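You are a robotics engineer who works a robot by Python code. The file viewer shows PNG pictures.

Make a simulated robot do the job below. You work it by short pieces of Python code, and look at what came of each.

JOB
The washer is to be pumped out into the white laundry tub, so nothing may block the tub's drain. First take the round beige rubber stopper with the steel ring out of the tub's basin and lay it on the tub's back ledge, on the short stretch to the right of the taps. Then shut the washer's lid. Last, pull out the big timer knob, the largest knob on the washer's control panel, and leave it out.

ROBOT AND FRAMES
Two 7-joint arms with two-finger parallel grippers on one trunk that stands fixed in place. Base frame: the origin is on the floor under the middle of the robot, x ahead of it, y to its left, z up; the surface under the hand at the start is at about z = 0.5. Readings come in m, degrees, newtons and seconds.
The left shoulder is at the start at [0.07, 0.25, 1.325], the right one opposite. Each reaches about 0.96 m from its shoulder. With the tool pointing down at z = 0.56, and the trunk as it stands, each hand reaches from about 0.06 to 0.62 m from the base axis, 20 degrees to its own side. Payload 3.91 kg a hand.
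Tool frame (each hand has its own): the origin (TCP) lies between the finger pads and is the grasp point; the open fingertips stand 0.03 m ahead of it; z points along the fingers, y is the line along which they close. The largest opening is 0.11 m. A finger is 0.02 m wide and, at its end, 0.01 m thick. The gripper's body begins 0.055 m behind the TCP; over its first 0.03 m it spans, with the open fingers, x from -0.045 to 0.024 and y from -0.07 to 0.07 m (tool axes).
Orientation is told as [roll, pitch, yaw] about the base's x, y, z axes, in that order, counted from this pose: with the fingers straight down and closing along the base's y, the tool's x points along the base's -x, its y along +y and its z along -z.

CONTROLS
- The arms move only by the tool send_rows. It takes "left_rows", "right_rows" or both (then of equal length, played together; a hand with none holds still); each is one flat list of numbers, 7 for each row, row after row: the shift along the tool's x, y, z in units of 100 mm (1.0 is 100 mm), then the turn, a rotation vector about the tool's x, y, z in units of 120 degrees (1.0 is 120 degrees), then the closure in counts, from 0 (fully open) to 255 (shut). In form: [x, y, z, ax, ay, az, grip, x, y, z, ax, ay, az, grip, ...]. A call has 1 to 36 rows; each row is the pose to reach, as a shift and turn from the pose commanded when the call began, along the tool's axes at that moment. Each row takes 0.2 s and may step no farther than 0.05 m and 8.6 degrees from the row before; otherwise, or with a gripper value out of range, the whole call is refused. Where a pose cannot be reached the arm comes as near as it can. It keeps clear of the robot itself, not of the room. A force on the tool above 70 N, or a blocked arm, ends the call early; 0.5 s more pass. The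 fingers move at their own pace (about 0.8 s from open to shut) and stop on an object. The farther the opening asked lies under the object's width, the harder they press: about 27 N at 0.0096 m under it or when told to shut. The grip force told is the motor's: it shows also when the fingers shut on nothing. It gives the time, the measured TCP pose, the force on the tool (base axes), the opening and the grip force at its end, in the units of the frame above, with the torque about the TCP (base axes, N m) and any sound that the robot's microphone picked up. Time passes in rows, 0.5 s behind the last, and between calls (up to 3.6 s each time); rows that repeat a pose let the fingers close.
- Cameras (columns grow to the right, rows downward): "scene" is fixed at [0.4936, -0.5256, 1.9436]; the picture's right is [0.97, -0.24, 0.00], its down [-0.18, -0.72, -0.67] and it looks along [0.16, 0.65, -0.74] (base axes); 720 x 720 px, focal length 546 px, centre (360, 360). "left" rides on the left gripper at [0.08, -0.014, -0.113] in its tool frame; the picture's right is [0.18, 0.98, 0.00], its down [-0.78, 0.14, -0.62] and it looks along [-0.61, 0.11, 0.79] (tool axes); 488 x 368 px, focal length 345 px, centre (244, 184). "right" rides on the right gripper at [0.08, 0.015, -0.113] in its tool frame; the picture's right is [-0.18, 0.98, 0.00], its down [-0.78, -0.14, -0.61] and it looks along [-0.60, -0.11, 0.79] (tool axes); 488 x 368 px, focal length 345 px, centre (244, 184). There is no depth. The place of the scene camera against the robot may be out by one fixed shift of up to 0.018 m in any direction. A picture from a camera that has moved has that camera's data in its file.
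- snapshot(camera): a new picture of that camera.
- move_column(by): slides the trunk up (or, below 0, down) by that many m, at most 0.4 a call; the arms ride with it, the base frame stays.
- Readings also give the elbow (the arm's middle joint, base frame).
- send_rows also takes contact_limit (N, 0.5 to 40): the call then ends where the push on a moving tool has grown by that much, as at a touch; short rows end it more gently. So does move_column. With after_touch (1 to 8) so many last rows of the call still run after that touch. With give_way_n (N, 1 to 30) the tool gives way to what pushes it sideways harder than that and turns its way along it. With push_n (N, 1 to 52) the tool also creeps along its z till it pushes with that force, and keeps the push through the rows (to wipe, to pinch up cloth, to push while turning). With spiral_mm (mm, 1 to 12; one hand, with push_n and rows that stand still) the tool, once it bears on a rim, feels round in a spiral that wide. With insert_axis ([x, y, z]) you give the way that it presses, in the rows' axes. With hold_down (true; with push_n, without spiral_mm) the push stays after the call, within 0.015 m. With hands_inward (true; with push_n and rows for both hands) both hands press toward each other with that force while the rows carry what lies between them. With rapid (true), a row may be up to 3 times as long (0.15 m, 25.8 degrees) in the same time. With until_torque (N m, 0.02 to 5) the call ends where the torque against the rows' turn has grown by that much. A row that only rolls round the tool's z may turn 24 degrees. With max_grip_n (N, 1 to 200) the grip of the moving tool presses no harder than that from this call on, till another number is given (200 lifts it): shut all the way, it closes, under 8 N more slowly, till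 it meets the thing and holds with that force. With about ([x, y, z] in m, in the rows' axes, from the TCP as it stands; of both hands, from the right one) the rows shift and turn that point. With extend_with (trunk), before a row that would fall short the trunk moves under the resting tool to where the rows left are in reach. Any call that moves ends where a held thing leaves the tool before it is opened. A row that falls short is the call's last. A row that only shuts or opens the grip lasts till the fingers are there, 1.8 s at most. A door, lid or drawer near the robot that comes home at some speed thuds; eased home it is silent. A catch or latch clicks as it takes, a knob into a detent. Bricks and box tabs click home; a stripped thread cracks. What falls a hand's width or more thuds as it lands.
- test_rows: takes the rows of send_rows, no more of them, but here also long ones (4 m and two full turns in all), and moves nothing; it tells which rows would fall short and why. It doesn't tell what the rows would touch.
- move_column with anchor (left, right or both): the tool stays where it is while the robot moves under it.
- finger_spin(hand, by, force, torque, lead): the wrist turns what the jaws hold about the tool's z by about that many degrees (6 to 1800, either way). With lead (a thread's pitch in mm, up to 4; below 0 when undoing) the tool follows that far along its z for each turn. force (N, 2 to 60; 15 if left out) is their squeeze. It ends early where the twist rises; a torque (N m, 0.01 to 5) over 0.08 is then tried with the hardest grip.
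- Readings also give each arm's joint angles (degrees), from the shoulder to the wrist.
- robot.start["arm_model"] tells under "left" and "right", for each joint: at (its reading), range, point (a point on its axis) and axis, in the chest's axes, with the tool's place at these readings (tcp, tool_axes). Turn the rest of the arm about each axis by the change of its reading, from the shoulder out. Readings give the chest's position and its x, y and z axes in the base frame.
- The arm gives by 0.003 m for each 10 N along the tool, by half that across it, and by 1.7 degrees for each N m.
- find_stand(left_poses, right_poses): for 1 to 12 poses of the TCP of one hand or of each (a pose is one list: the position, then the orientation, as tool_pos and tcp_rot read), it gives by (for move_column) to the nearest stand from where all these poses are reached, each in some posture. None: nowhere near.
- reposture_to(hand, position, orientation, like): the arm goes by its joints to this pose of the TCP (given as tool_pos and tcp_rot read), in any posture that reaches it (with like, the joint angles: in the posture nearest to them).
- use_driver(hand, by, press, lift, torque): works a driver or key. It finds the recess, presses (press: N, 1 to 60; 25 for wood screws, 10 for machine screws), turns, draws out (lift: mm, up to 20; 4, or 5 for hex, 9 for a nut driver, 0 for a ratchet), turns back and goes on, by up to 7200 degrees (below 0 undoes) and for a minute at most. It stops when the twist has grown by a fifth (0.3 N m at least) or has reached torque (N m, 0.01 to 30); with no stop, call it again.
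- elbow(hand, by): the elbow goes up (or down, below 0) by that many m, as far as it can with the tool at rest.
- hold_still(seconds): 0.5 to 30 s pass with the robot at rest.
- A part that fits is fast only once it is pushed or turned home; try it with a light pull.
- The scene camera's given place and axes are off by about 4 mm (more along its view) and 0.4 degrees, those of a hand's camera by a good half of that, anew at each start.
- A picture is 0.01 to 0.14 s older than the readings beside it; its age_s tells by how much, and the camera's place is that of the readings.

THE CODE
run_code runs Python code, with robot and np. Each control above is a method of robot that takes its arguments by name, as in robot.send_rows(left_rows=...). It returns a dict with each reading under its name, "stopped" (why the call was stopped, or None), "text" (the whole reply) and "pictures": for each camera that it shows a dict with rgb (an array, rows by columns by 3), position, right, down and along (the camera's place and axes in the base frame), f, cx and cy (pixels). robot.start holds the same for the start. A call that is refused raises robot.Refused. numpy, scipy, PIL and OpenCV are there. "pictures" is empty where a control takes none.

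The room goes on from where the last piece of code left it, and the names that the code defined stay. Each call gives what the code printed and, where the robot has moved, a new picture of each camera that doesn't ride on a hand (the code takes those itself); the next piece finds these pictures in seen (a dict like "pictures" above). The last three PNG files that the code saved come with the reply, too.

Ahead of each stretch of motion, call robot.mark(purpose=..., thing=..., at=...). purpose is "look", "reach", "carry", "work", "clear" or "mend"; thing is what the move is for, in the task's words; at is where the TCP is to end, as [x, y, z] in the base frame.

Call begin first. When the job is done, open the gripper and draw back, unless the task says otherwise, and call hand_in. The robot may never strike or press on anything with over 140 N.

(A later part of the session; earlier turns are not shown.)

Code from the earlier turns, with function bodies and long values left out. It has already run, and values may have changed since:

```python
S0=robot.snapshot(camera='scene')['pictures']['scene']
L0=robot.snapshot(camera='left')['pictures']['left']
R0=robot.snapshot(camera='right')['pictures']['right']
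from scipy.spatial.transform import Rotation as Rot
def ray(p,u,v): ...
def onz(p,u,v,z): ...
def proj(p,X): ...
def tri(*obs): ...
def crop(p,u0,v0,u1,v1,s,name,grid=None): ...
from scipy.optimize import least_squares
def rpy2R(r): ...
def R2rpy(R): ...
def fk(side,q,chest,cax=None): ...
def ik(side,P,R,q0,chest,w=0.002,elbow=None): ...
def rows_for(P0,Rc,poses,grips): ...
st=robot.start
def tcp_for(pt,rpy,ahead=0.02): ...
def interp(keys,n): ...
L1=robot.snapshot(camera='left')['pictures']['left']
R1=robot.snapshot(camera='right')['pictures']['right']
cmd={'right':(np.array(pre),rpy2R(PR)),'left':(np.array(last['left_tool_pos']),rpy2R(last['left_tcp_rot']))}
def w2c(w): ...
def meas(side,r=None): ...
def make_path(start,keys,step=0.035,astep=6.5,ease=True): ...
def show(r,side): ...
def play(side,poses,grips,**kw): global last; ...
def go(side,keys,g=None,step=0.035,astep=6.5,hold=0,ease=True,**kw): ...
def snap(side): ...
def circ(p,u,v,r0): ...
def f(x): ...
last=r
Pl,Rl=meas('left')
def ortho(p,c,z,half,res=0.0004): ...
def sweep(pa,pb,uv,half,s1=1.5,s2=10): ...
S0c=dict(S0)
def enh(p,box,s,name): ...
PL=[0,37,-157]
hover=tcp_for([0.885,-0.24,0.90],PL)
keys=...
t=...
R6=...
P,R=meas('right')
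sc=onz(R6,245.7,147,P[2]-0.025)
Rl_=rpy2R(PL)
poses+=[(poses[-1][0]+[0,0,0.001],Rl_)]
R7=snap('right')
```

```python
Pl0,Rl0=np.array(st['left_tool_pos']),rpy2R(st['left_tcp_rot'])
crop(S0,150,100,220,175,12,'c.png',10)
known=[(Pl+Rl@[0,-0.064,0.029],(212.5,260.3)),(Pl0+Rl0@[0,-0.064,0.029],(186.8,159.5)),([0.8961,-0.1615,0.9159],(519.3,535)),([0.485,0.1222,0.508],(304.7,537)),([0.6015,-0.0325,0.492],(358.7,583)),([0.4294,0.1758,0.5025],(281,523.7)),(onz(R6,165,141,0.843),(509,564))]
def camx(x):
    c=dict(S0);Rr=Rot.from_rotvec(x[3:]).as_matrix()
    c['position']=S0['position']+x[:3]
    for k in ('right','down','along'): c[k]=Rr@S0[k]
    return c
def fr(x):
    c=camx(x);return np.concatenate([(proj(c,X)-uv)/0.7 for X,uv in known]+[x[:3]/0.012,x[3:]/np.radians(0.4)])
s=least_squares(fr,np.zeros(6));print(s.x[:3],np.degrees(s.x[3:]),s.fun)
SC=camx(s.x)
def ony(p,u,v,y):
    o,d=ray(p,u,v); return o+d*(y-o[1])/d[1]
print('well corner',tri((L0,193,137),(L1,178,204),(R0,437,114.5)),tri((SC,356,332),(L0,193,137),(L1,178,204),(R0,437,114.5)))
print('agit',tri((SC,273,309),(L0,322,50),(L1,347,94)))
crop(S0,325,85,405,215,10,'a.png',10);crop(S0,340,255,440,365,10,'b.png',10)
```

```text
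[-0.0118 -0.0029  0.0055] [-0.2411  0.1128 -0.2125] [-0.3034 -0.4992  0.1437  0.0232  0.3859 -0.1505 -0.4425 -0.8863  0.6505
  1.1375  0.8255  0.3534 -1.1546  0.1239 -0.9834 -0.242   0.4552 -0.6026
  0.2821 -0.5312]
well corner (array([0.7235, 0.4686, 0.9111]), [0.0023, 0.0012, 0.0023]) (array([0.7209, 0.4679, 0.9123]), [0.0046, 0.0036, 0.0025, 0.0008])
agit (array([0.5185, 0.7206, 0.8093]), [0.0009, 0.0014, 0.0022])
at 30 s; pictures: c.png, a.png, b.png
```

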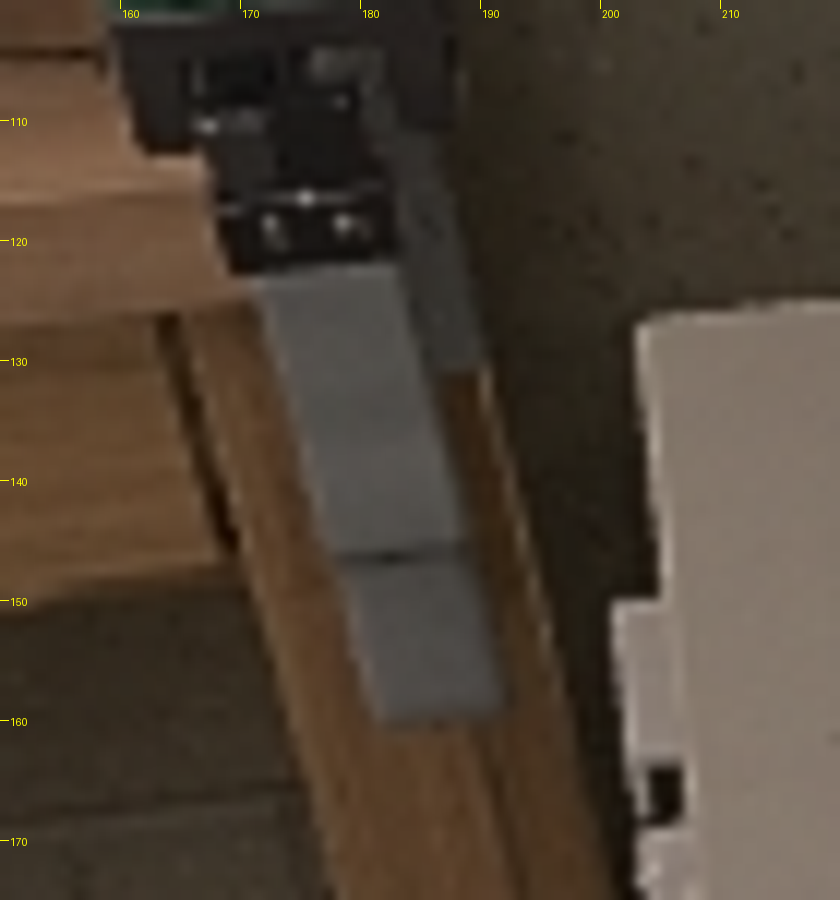

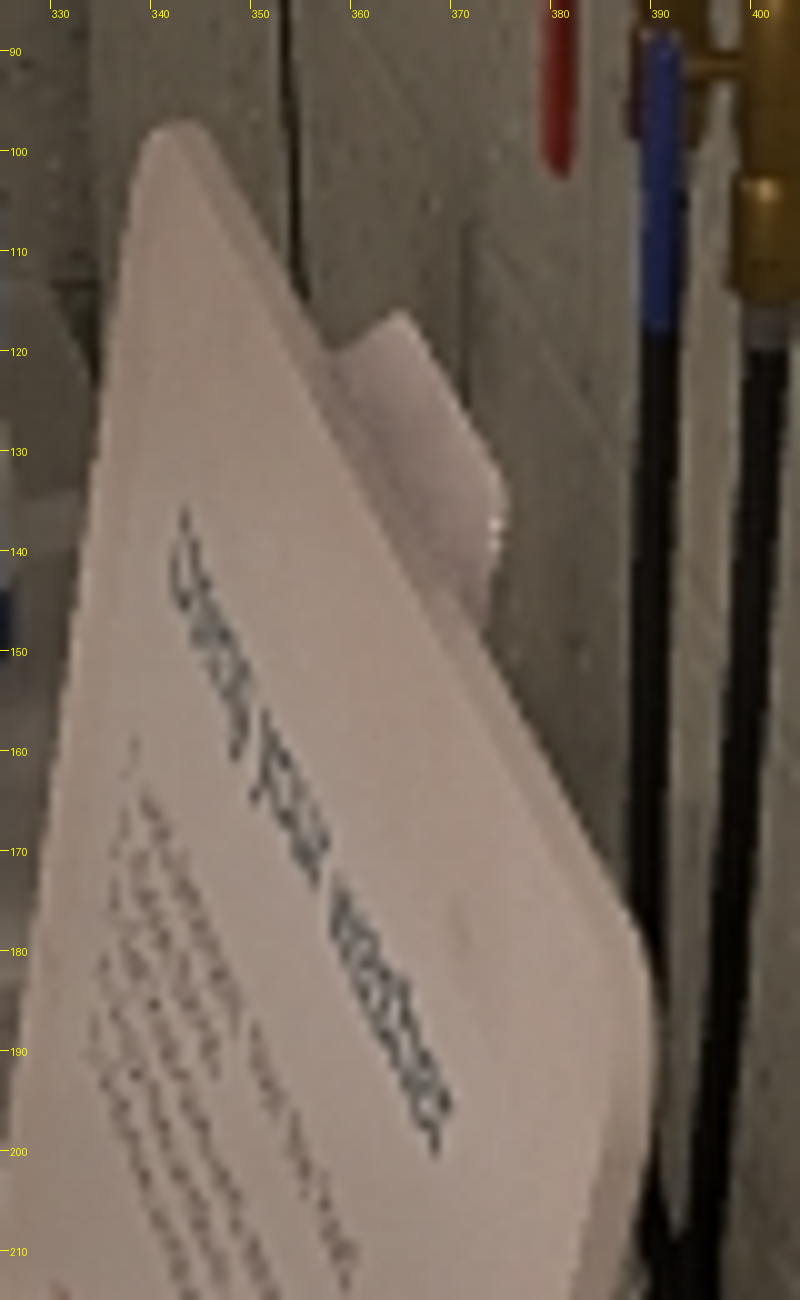

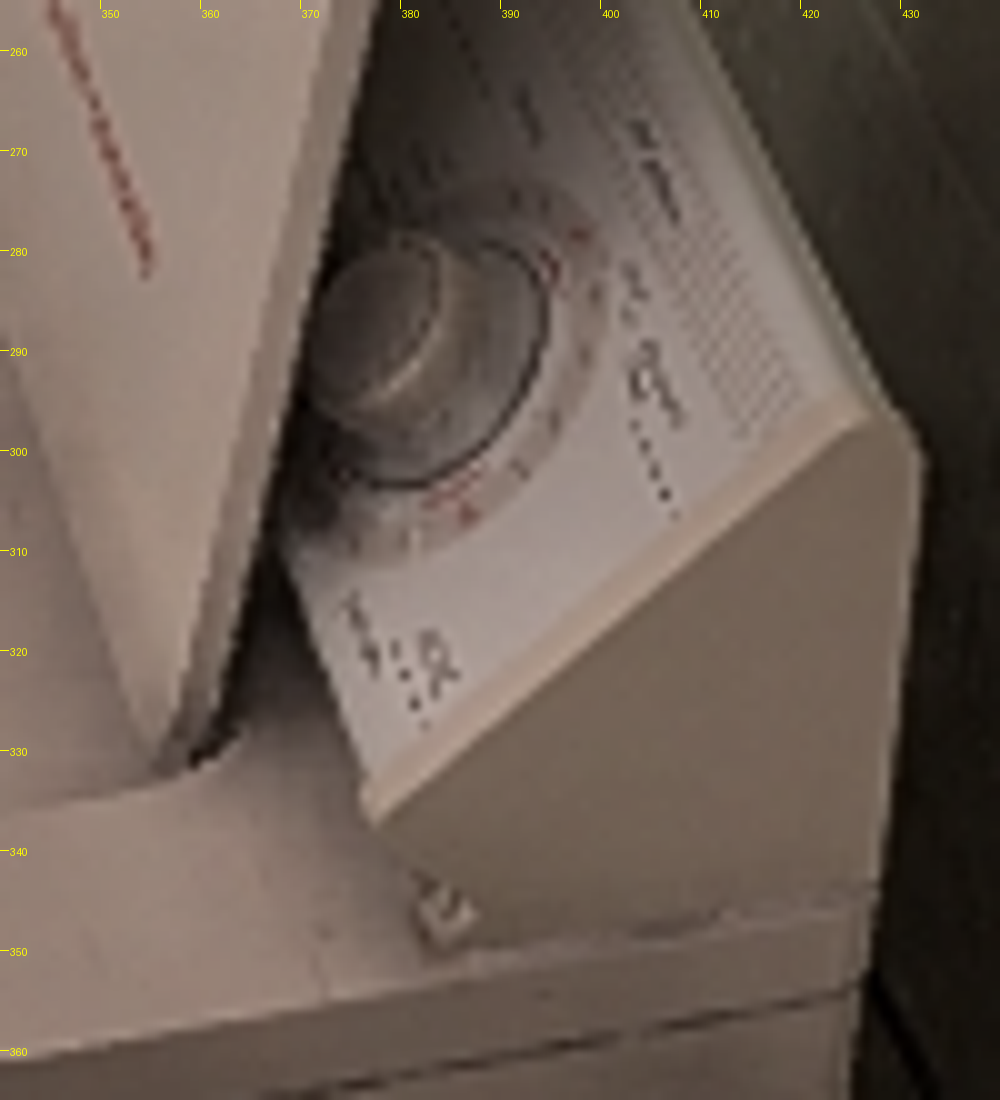

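```python
zt=0.912
for n,(u,v) in dict(wfr=(175,388),wfl=(171.5,232),wbr=(427,344),wr=(345,360),well_r=(345,335.5),well_r2=(205,359),well_f=(188.5,255),well_f2=(193,345),well_l=(240,237),well_l2=(318,226),well_b=(364,326)).items():
    print(n,onz(SC,u,v,zt))
print('L1 washer edge',onz(L1,117,50,zt),onz(L1,123,200,zt),'well',onz(L1,192,5,zt),onz(L1,177,195,zt),onz(L1,470,205,zt))
print('L0 washer edge',onz(L0,154,5,zt),onz(L0,151,140,zt),'well',onz(L0,207,5,zt),onz(L0,193,130,zt),onz(L0,482,25,zt))
print('R1',onz(R1,476,0,zt),onz(R1,447,140,zt))
yr=0.472
for u,v in [(356.7,329),(360.5,329),(365,291),(369.5,291),(373,256),(377.5,256),(382,214),(387,214),(385.5,197),(390,195),(387,187)]: print('edge',(u,v),ony(SC,u,v,yr))
for u,v in [(389,179),(380,163),(358,121),(346,99)]: print('top',(u,v),[ony(SC,u,v,y) for y in (0.497,0.71,0.93)])
for u,v in [(365,116),(375,132),(358.5,120),(373,148)]: print('tab',(u,v),[ony(SC,u,v,y) for y in (0.65,0.665,0.76,0.775)])
for u,v in [(377.5,337.5),(427,296),(432.5,301),(427.5,344),(385,350)]: print('panel',ony(SC,u,v,0.375))
print('red text end',tri((SC,355,282),(L0,229,174)))
print('L0 lid edge',ony(L0,178,224,yr),ony(L0,192,150,yr))
```

```text
wfr [0.2446 0.3858 0.912 ]
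wfl [0.2484 1.0452 0.912 ]
wbr [0.8861 0.3771 0.912 ]
wr [0.666  0.3744 0.912 ]
well_r [0.6854 0.459  0.912 ]
well_r2 [0.3209 0.4641 0.912 ]
well_f [0.2967 0.9103 0.912 ]
well_f2 [0.2934 0.5213 0.912 ]
well_l [0.4592 0.9648 0.912 ]
well_l2 [0.7111 0.9634 0.912 ]
well_b [0.743  0.4813 0.912 ]
L1 washer edge [0.4788 0.3779 0.912 ] [0.731  0.3773 0.912 ] well [0.4107 0.4661 0.912 ] [0.7033 0.4669 0.912 ] [0.6348 0.9631 0.912 ]
L0 washer edge [0.4709 0.3759 0.912 ] [0.7501 0.3752 0.912 ] well [0.4541 0.4678 0.912 ] [0.7076 0.4659 0.912 ] [0.397 0.964 0.912]
R1 [0.4091 0.374  0.912 ] [0.6352 0.3741 0.912 ]
edge (356.7, 329) [0.7205 0.472  0.9151]
edge (360.5, 329) [0.731  0.472  0.9126]
edge (365, 291) [0.7426 0.472  1.0441]
edge (369.5, 291) [0.7542 0.472  1.0416]
edge (373, 256) [0.7614 0.472  1.149 ]
edge (377.5, 256) [0.7725 0.472  1.1469]
edge (382, 214) [0.7801 0.472  1.2607]
edge (387, 214) [0.7916 0.472  1.2589]
edge (385.5, 197) [0.7867 0.472  1.3021]
edge (390, 195) [0.7966 0.472  1.3055]
edge (387, 187) [0.7891 0.472  1.3257]
top (389, 179) [array([0.8006, 0.497 , 1.3287]), array([0.8668, 0.71  , 1.1999]), array([0.9352, 0.93  , 1.0668])]
top (380, 163) [array([0.7794, 0.497 , 1.3684]), array([0.8412, 0.71  , 1.2478]), array([0.9051, 0.93  , 1.1233])]
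top (358, 121) [array([0.7323, 0.497 , 1.4624]), array([0.7844, 0.71  , 1.3613]), array([0.8381, 0.93  , 1.2569])]
top (346, 99) [array([0.7092, 0.497 , 1.5068]), array([0.7565, 0.71  , 1.4149]), array([0.8052, 0.93  , 1.32  ])]
tab (365, 116) [array([0.7858, 0.65  , 1.3992]), array([0.7897, 0.665 , 1.3922]), array([0.8142, 0.76  , 1.3479]), array([0.8181, 0.775 , 1.3409])]
tab (375, 132) [array([0.8098, 0.65  , 1.3598]), array([0.8139, 0.665 , 1.3523]), array([0.8404, 0.76  , 1.3048]), array([0.8446, 0.775 , 1.2973])]
tab (358.5, 120) [array([0.7709, 0.65  , 1.3919]), array([0.7745, 0.665 , 1.3848]), array([0.7978, 0.76  , 1.3399]), array([0.8015, 0.775 , 1.3328])]
tab (373, 148) [array([0.8057, 0.65  , 1.3219]), array([0.8098, 0.665 , 1.3139]), array([0.8359, 0.76  , 1.2633]), array([0.84  , 0.775 , 1.2553])]
panel [0.7503 0.375  0.9726]
panel [0.8689 0.375  1.0841]
panel [0.8846 0.375  1.0648]
panel [0.8866 0.375  0.914 ]
panel [0.7714 0.375  0.9212]
red text end (array([0.7382, 0.554 , 1.0093]), [0.0025, 0.0025])
L0 lid edge [0.7674 0.472  1.1449] [0.7216 0.472  0.9707]
at 30 s; pictures: none, as the robot has not moved
```

```python
robot.mark(purpose='clear',thing='rubber stopper',at=[0.70,-0.31,1.02])
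P,R=cmd['right']
poses=[(P,R)]+make_path(cmd['right'],[(P+[-0.006,-0.002,0.035],R),(P+[-0.06,-0.02,0.095],R),([0.70,-0.31,1.02],R)],step=0.03)
g=[w2c(0.052) if p[2]<0.96 else 0 for p,_ in poses]
print(np.array([p for p,_ in poses]),g)
r=play('right',poses,g)
S8=snap('scene');crop(S8,440,460,590,650,7,'b.png',10)
```

```text
[[ 0.8853 -0.2467  0.8734]
 [ 0.8837 -0.2472  0.888 ]
 [ 0.8765 -0.2496  0.9155]
 [ 0.8609 -0.2548  0.939 ]
 [ 0.8393 -0.262   0.9586]
 [ 0.8152 -0.2701  0.9747]
 [ 0.7902 -0.2787  0.9878]
 [ 0.7648 -0.2874  0.9987]
 [ 0.739  -0.2964  1.0079]
 [ 0.713  -0.3054  1.0161]
 [ 0.7    -0.31    1.02  ]] [134.45454545454547, 134.45454545454547, 134.45454545454547, 134.45454545454547, 134.45454545454547, 0, 0, 0, 0, 0, 0]
stopped: None
  tool_pos [0.7011, -0.3081, 1.0194]
  tcp_rot [-0.3, 37.1, -157.4]
  contact_force [0.2, 0.9, -0.1]
  moment [0.01, 0.01, -0.01]
  grip_width 0.1099
  grip_force 0.1
  joint angles [110.5, 56.5, -106.5, 97.6, -91.0, 53.9, 20.8]
  elbow [0.2943, -0.5729, 1.1744]
  chest [0.0037, 0.0005, 1.095] clock 32.7
  >> right joints allow a turn about the tool's z of: [150.0, -190.0]
at 33 s; pictures: scene, b.png
```

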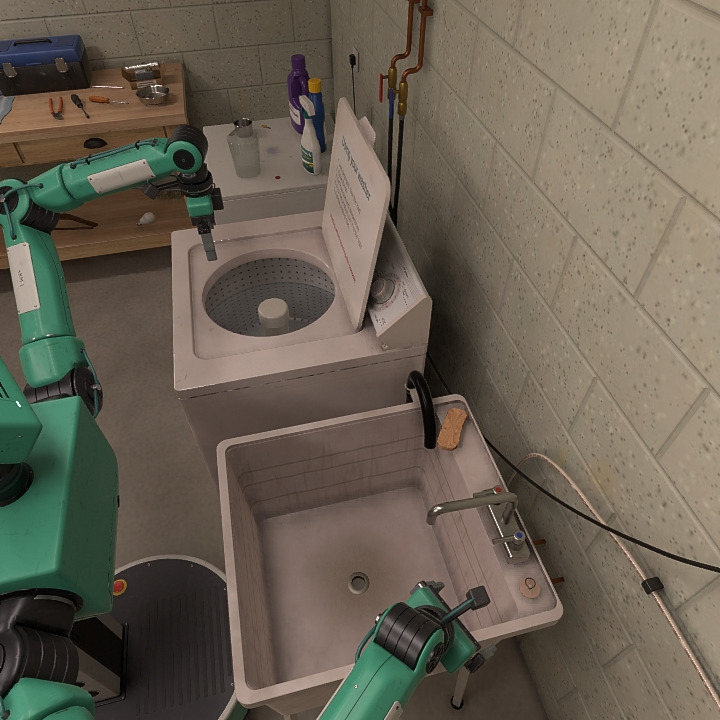

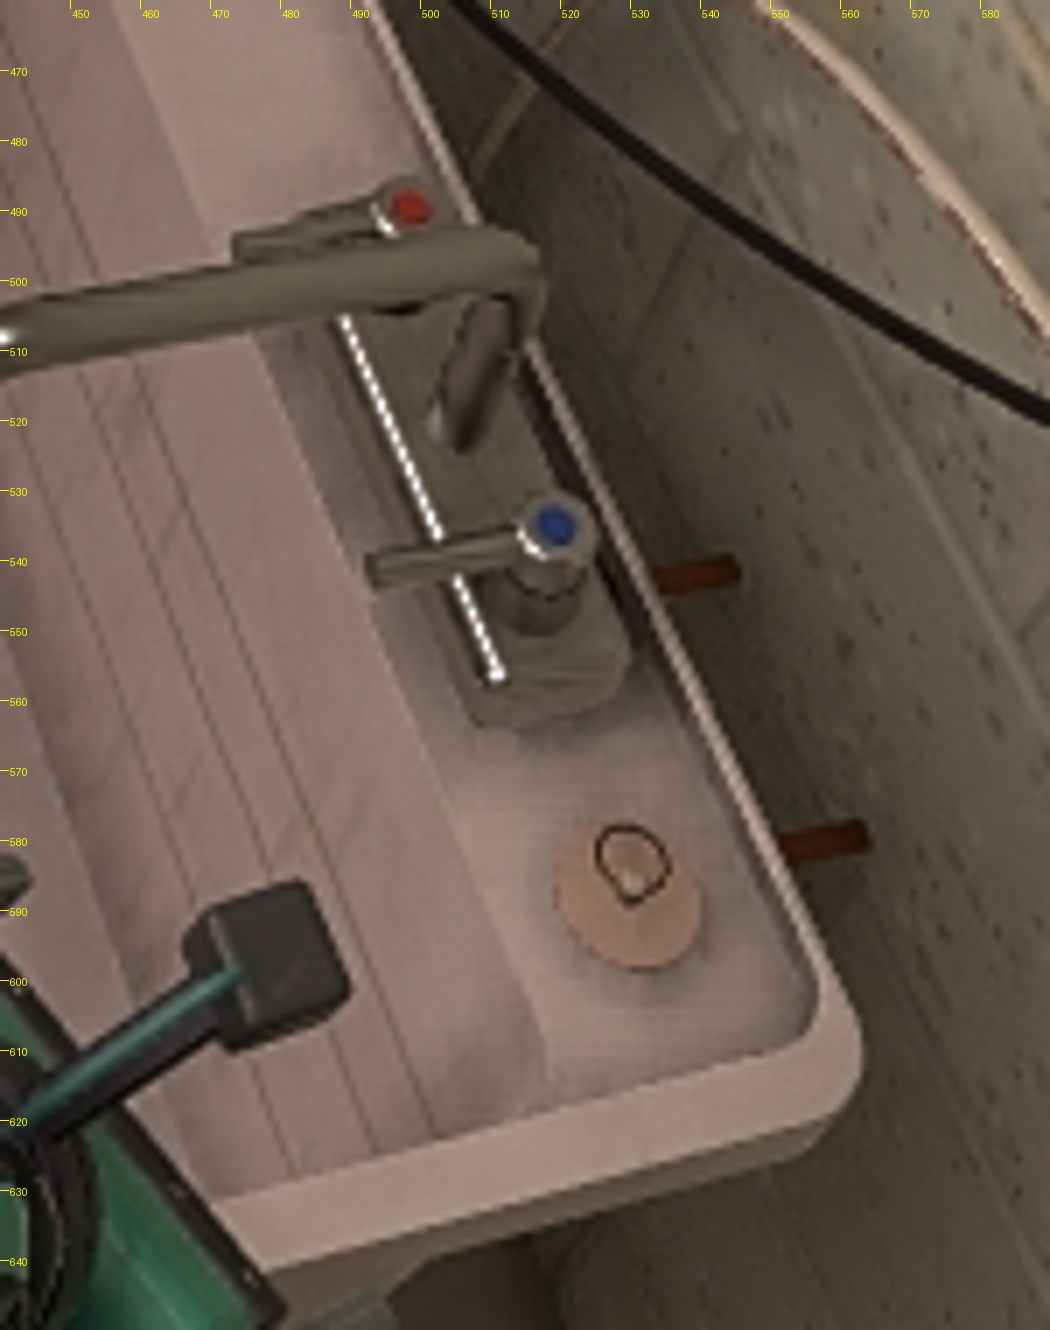

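```python
def Rlid(b,ph,cs=1):
    b=np.radians(b);ph=np.radians(ph)
    f_=np.array([np.cos(b),0,-np.sin(b)]);yy=np.array([0,1.,0])
    z=f_*np.cos(ph)+yy*np.sin(ph);x=cs*(-yy*np.cos(ph)+f_*np.sin(ph))
    return np.stack([x,np.cross(z,x),z],1)
H=np.array([0.724,0.906])
def lidpt(th,s,n,y):
    t=np.radians(th)
    return np.array([H[0]-s*np.cos(t)+n*np.sin(t),y,H[1]+s*np.sin(t)+n*np.cos(t)])
for b in (45,50,55,60,65):
    for ph in (20,30,40):
        print(b,ph,robot.find_stand(left_poses=[[0.805,0.69,1.335]+list(R2rpy(Rlid(b,ph)))])['text'],end=' | ')
    print()
cmd['left']=meas('left')
for dz in (0.28,):
  for cs in (1,-1):
    ch=np.array(last['chest position'])+[0,0,dz];q=np.array(last['left_joint angles'])
    keys=[(cmd['left'][0]+[0,0,dz],cmd['left'][1]),([0.74,0.66,1.42],Rlid(52,30,cs))]
    path=interp(keys,6)+[(lidpt(th,0.437,0.005,0.69),Rlid(40+0.12*th,30,cs)) for th in range(100,-1,-10)]+[(np.array([0.3,0.6,1.05]),Rlid(42,20,cs)),(np.array([0.55,0.55,1.1]),Rlid(45,10,cs)),(np.array([0.78,0.52,1.05]),Rlid(47,0,cs))]
    print(cs)
    for P,R in path:
        q,e,er,pts=ik('left',P,R,q,ch)
        print(P.round(2),q.round(0),round(e,4),pts[3].round(2),pts[5].round(2))
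```

```text
45 20 by: 0.3 | 45 30 by: 0.3 | 45 40 by: 0.3 | 
50 20 by: 0.3 | 50 30 by: 0.3 | 50 40 by: 0.3 | 
55 20 by: None | 55 30 by: 0.3 | 55 40 by: 0.3 | 
60 20 by: None | 60 30 by: None | 60 40 by: None | 
65 20 by: None | 65 30 by: None | 65 40 by: None | 
1
[0.46 0.55 1.51] [  5. 125.  10.  92. 125. -93.  23.] 0.0 [0.07 0.58 1.61] [0.43 0.55 1.69]
[0.51 0.57 1.49] [ -0. 125.   9.  89. 122. -81.  36.] 0.0 [0.09 0.57 1.61] [0.46 0.56 1.67]
[0.57 0.59 1.47] [ -7. 127.   9.  86. 118. -68.  51.] 0.0 [0.12 0.56 1.62] [0.49 0.57 1.64]
[0.63 0.61 1.45] [-16. 131.   8.  81. 115. -56.  69.] 0.0 [0.16 0.55 1.63] [0.53 0.57 1.61]
[0.68 0.64 1.44] [-26. 137.   7.  75. 112. -46.  89.] 0.0 [0.22 0.52 1.63] [0.58 0.57 1.58]
[0.74 0.66 1.42] [-38. 144.   5.  64. 111. -40. 110.] 0.0 [0.28 0.48 1.62] [0.64 0.56 1.55]
[0.8  0.69 1.34] [-58. 144.  13.  45. 117. -38. 102.] 0.0 [0.36 0.48 1.53] [0.7  0.59 1.47]
[0.73 0.69 1.34] [-41. 142.  -2.  68. 108. -29. 117.] 0.0 [0.29 0.49 1.6 ] [0.62 0.59 1.47]
[0.65 0.69 1.34] [-29. 145. -16.  85.  97. -20. 132.] 0.0 [0.25 0.48 1.65] [0.55 0.59 1.46]
[0.58 0.69 1.32] [-16. 137. -20.  99.  70. -24. 150.] 0.0 [0.17 0.53 1.65] [0.47 0.6  1.44]
[0.51 0.69 1.29] [ -2. 129. -30. 109.  52. -29. 159.] 0.0 [0.1  0.56 1.62] [0.4  0.6  1.41]
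[0.45 0.69 1.24] [ 12. 125. -45. 117.  35. -32. 167.] 0.0 [0.04 0.59 1.59] [0.33 0.6  1.36]
[0.39 0.69 1.19] [ 28. 120. -64. 122.  19. -35. 172.] 0.0 [-0.01  0.6   1.54] [0.28 0.6  1.31]
[0.35 0.69 1.13] [ 52. 117. -91. 123.   6. -36. 172.] 0.0 [-0.06  0.61  1.47] [0.23 0.6  1.24]
[0.32 0.69 1.06] [  78.  117. -120.  120.   -6.  -36.  172.] 0.0 [-0.1   0.61  1.4 ] [0.19 0.6  1.17]
[0.29 0.69 0.99] [ 100.  121. -143.  113.  -18.  -33.  172.] 0.0 [-0.12  0.6   1.32] [0.17 0.6  1.1 ]
[0.29 0.69 0.91] [ 103.  122. -147.  108.  -18.  -26.  172.] 0.0442 [-0.13  0.59  1.31] [0.15 0.61 1.07]
[0.3  0.6  1.05] [  87.  123. -129.  129.   -5.  -33.  163.] 0.0 [-0.14  0.59  1.37] [0.17 0.54 1.17]
[0.55 0.55 1.1 ] [  97.   89. -120.  112.   36.  -40.  148.] 0.0 [0.1  0.65 1.37] [0.42 0.52 1.23]
[0.78 0.52 1.05] [  83.   55. -109.   66.   78.  -24.  114.] 0.0 [0.31 0.56 1.34] [0.65 0.52 1.19]
-1
[0.46 0.55 1.51] [ -0. 127.  14.  92. 120. -99.  -4.] 0.0 [0.09 0.56 1.62] [0.45 0.52 1.69]
[0.51 0.57 1.49] [ -9. 129.  16.  88. 112. -92. -18.] 0.0 [0.13 0.55 1.63] [0.5  0.52 1.67]
[0.57 0.59 1.47] [-17. 131.  18.  83. 105. -83. -30.] 0.0 [0.17 0.55 1.62] [0.53 0.52 1.64]
[0.63 0.61 1.45] [-24. 132.  19.  79. 100. -73. -42.] 0.0 [0.2  0.54 1.62] [0.57 0.53 1.61]
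[0.68 0.64 1.44] [-32. 133.  21.  72.  95. -62. -54.] 0.0 [0.24 0.53 1.6 ] [0.61 0.54 1.58]
[0.74 0.66 1.42] [-41. 134.  24.  64.  93. -51. -67.] 0.0 [0.27 0.53 1.58] [0.64 0.56 1.55]
[0.8  0.69 1.34] [-61. 139.  30.  45. 100. -44. -75.] 0.0 [0.35 0.5  1.51] [0.7  0.59 1.47]
[0.73 0.69 1.34] [-44. 129.  22.  68.  85. -43. -61.] 0.0 [0.27 0.55 1.55] [0.63 0.59 1.47]
[0.65 0.69 1.34] [-29. 120.  14.  85.  72. -47. -53.] 0.0 [0.18 0.59 1.54] [0.55 0.59 1.46]
[0.58 0.69 1.32] [ -7. 113.  -4.  99.  63. -49. -48.] 0.0 [0.11 0.62 1.52] [0.47 0.59 1.44]
[0.51 0.69 1.29] [ 10. 117. -29. 109.  55. -41. -36.] 0.0 [0.06 0.61 1.55] [0.4  0.59 1.41]
[0.45 0.69 1.24] [ 22. 120. -48. 117.  40. -37. -24.] 0.0 [0.01 0.6  1.55] [0.33 0.59 1.36]
[0.39 0.69 1.19] [ 32. 119. -67. 122.  22. -35. -12.] 0.0 [-0.02  0.61  1.53] [0.28 0.59 1.31]
[0.35 0.69 1.13] [ 41. 117. -85. 123.   1. -36.   1.] 0.0 [-0.04  0.61  1.5 ] [0.23 0.59 1.24]
[0.32 0.69 1.06] [  46.  112. -100.  120.  -18.  -39.   16.] 0.0 [-0.03  0.63  1.47] [0.19 0.59 1.17]
[0.29 0.69 0.99] [  46.  104. -111.  113.  -33.  -46.   32.] 0.0 [0.01 0.64 1.43] [0.17 0.59 1.1 ]
[0.29 0.69 0.91] [  42.   93. -117.  104.  -39.  -53.   44.] 0.0 [0.06 0.65 1.37] [0.16 0.59 1.02]
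[0.3  0.6  1.05] [ 38. 112. -99. 129. -29. -41.  26.] 0.0 [-0.01  0.63  1.48] [0.17 0.53 1.17]
[0.55 0.55 1.1 ] [ 59.  89. -81. 112.  36. -40. -33.] 0.0 [0.1  0.65 1.36] [0.42 0.52 1.23]
[0.78 0.52 1.05] [ 65.  55. -77.  66.  68. -35. -72.] 0.0 [0.29 0.57 1.28] [0.65 0.52 1.19]
at 33 s; pictures: scene
```

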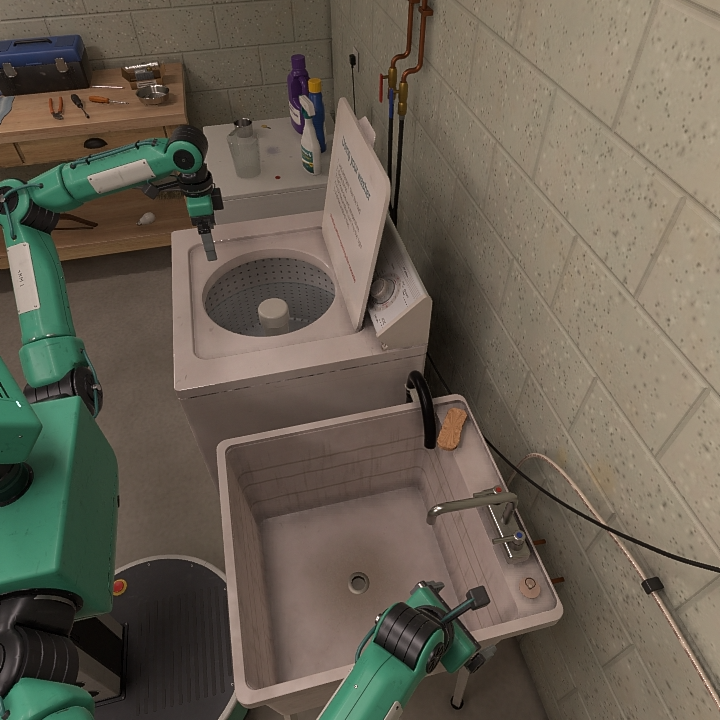

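```python
robot.mark(purpose='reach',thing="washer's lid",at=[0.80,0.695,1.335])
r=robot.move_column(by=0.27);last=r;show(r,'left')
cmd['left']=meas('left');cmd['right']=meas('right')
keys=[([0.735,0.675,1.425],Rlid(52,30,-1))]
poses=make_path(cmd['left'],keys)
arc=[(lidpt(th,0.44,0.005,0.695),Rlid(40+0.12*th,30,-1)) for th in range(100,-1,-10)]
t=robot.test_rows(left_rows=rows_for(*cmd['left'],poses+arc,[100]*(len(poses)+len(arc))));print(t['text'])
if 'every row' in t['text']:
    r=play('left',poses,[w2c(0.06)]*len(poses))
    L2=snap('left');crop(L2,0,0,488,368,3,'a.png',20)
    S9=snap('scene');crop(S9,290,50,410,200,8,'b.png',10)
```

```text
stopped: None
  tool_pos [0.4007, 0.5237, 1.514]
  tcp_rot [-0.1, 0.1, 0.1]
  contact_force [0.2, 0.1, 0.3]
  moment [-0.01, 0.0, 0.0]
  grip_width 0.11
  grip_force 0.0
  joint angles [11.0, 124.7, 10.0, 96.4, 127.9, -105.2, 11.4]
  elbow [0.0456, 0.5769, 1.5939]
  chest [0.004, -0.0001, 1.3647] clock 36.6
every row is in reach
stopped: None
  tool_pos [0.731, 0.6752, 1.4271]
  tcp_rot [42.5, 23.3, -70.5]
  contact_force [-0.2, -0.2, -0.7]
  moment [-0.03, 0.01, 0.01]
  grip_width 0.06
  grip_force 0.1
  joint angles [-39.0, 131.7, 26.5, 64.6, 90.7, -53.0, -69.3]
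  elbow [0.2532, 0.5409, 1.566]
  chest [0.0046, 0.0005, 1.3658] clock 40.8
  >> left joints allow a turn about the tool's z of: [100.0, -240.0]
at 41 s; pictures: scene, a.png, b.png
```

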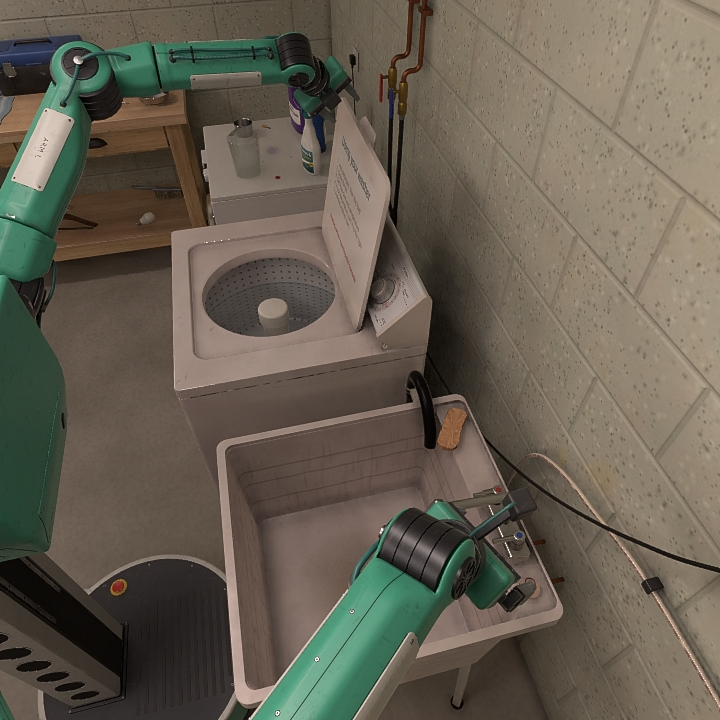

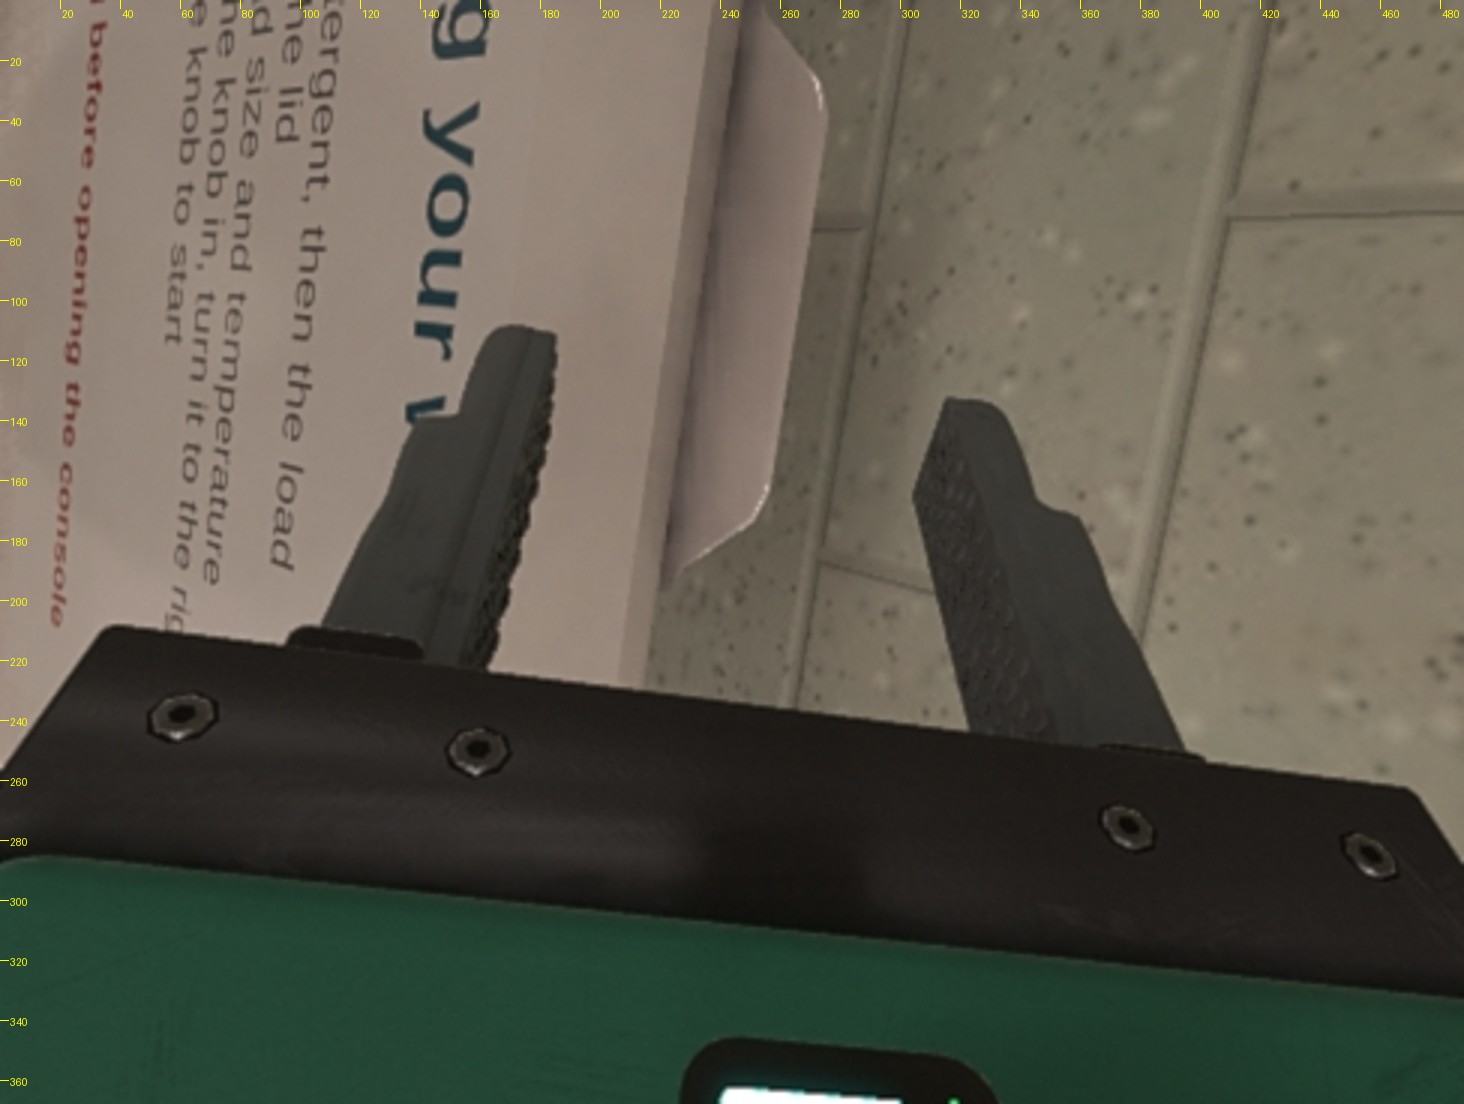

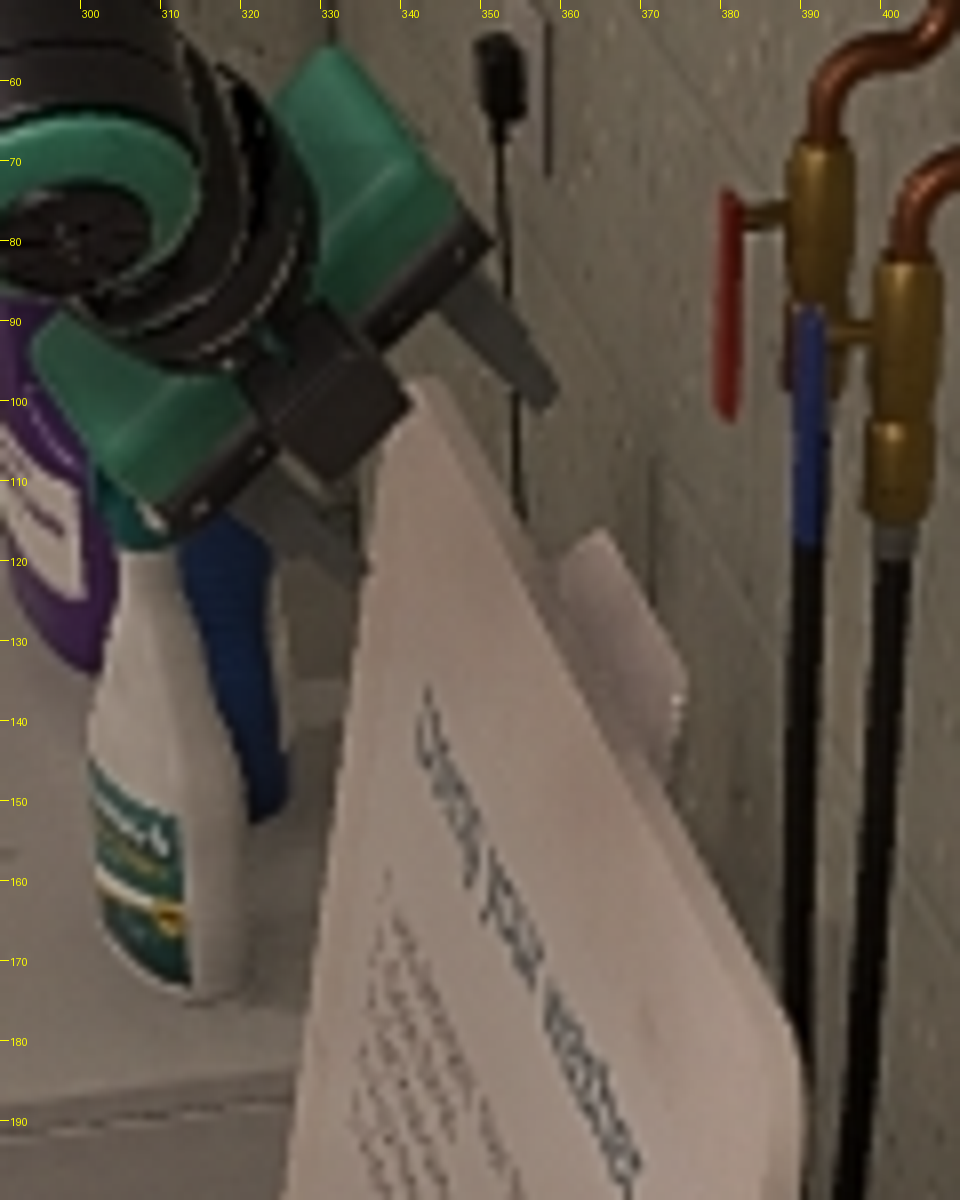

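```python
P,R=meas('left')
print(R)
for c in ([0.01,-0.03,0.03],[0.01,0.03,0.03],[-0.01,0.03,0.03],[-0.01,0.04,0.03]): print(c,P+R@c,proj(L2,P+R@c),proj(SC,P+R@c))
def tolid(X,th=100):
    t=np.radians(th);d=np.array([X[0]-H[0],X[2]-H[1]])
    return np.array([d@[-np.cos(t),np.sin(t)],d@[np.sin(t),np.cos(t)],X[1]])
for n,o in dict(tipL=((L2,274,30),(SC,365.3,116)),tipR=((L2,254,170),(SC,375.5,134.5)),baseR=((L2,224,192),(SC,373,148)),red=((L2,19,208),(SC,355,282),(L0,229,174))).items():
    X,e=tri(*o);print(n,X,e,tolid(X))
def yline(*obs):
    A=[];b=[]
    for p,u,v in obs:
        o,d=ray(p,u,v);n=np.array([-d[2],d[0]]);n/=np.linalg.norm(n);A.append(n);b.append(n@o[[0,2]])
    x=np.linalg.lstsq(np.array(A),np.array(b),rcond=None)[0];return np.array([x[0],0,x[1]])
for n,o in dict(tip=((L2,267,100),(SC,370.5,124.5)),under=((L2,221,110),(SC,365,140.5)),top=((L2,217,215),(SC,380,163))).items():
    X=yline(*o);print(n,X,tolid(X))
crop(L2,190,0,330,240,5,'a.png',10)
```

```text
[[-0.3066  0.7842  0.5395]
 [ 0.8658 -0.0058  0.5004]
 [ 0.3955  0.6205 -0.6771]]
[0.01, -0.03, 0.03] [0.7206 0.699  1.3921] [180.0151  99.6634] [331.9732 112.8765]
[0.01, 0.03, 0.03] [0.7676 0.6987 1.4294] [311.2336 121.778 ] [351.8625  94.0372]
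[-0.01, 0.03, 0.03] [0.7738 0.6814 1.4214] [299.1995 157.5878] [356.3645 100.5745]
[-0.01, 0.04, 0.03] [0.7816 0.6813 1.4276] [318.6316 160.6225] [359.7689  97.3802]
tipL [0.8168 0.7641 1.3469] [0.0012, 0.0012] [0.4503 0.0148 0.7641]
tipR [0.8164 0.6645 1.348 ] [0.002, 0.002] [0.4513 0.0142 0.6645]
baseR [0.8064 0.6435 1.3277] [0.0034, 0.0034] [0.4296 0.0079 0.6435]
red [0.7386 0.5532 1.01  ] [0.0017, 0.0031, 0.0023] [ 0.105  -0.0037  0.5532]
tip [0.8095 0.     1.3593] [0.4613 0.0055 0.    ]
under [0.7887 0.     1.3375] [ 0.4362 -0.0112  0.    ]
top [0.7902 0.     1.3474] [ 0.4462 -0.0115  0.    ]
at 41 s; pictures: a.png
```

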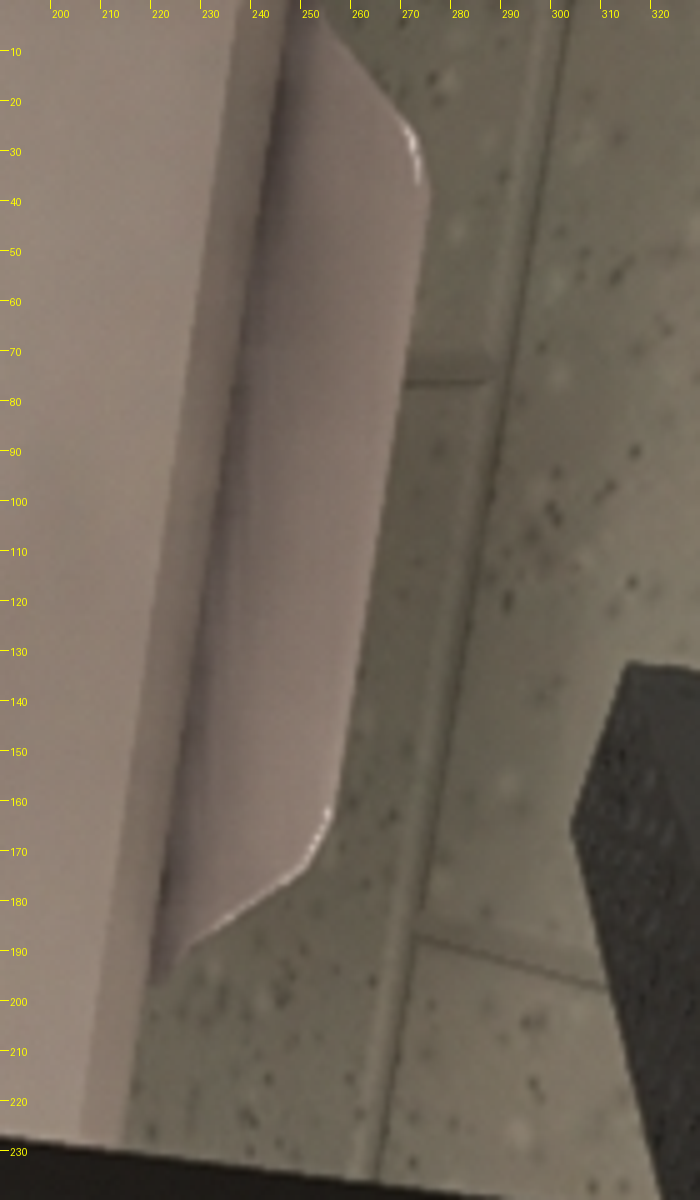

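```python
cmd['left']=meas('left')
robot.mark(purpose='reach',thing="washer's lid",at=[0.788,0.70,1.329])
r=go('left',[([0.788,0.70,1.330],Rlid(52,30,-1))],g=w2c(0.086),step=0.02)
L3=snap('left');crop(L3,0,0,488,368,3,'a.png',20)
S10=snap('scene');crop(S10,310,70,410,190,10,'b.png',10)
```

```text
stopped: None
  tool_pos [0.7891, 0.6988, 1.3287]
  tcp_rot [41.7, 23.1, -70.5]
  contact_force [0.2, 0.3, 0.6]
  moment [0.01, 0.01, -0.04]
  grip_width 0.0859
  grip_force 0.1
  joint angles [-57.1, 135.1, 30.8, 50.4, 95.2, -44.6, -72.3]
  elbow [0.3246, 0.5227, 1.505]
  chest [0.0066, 0.0004, 1.3648] clock 42.7
  >> left joints allow a turn about the tool's z of: [100.0, -250.0]
at 43 s; pictures: scene, a.png, b.png
```

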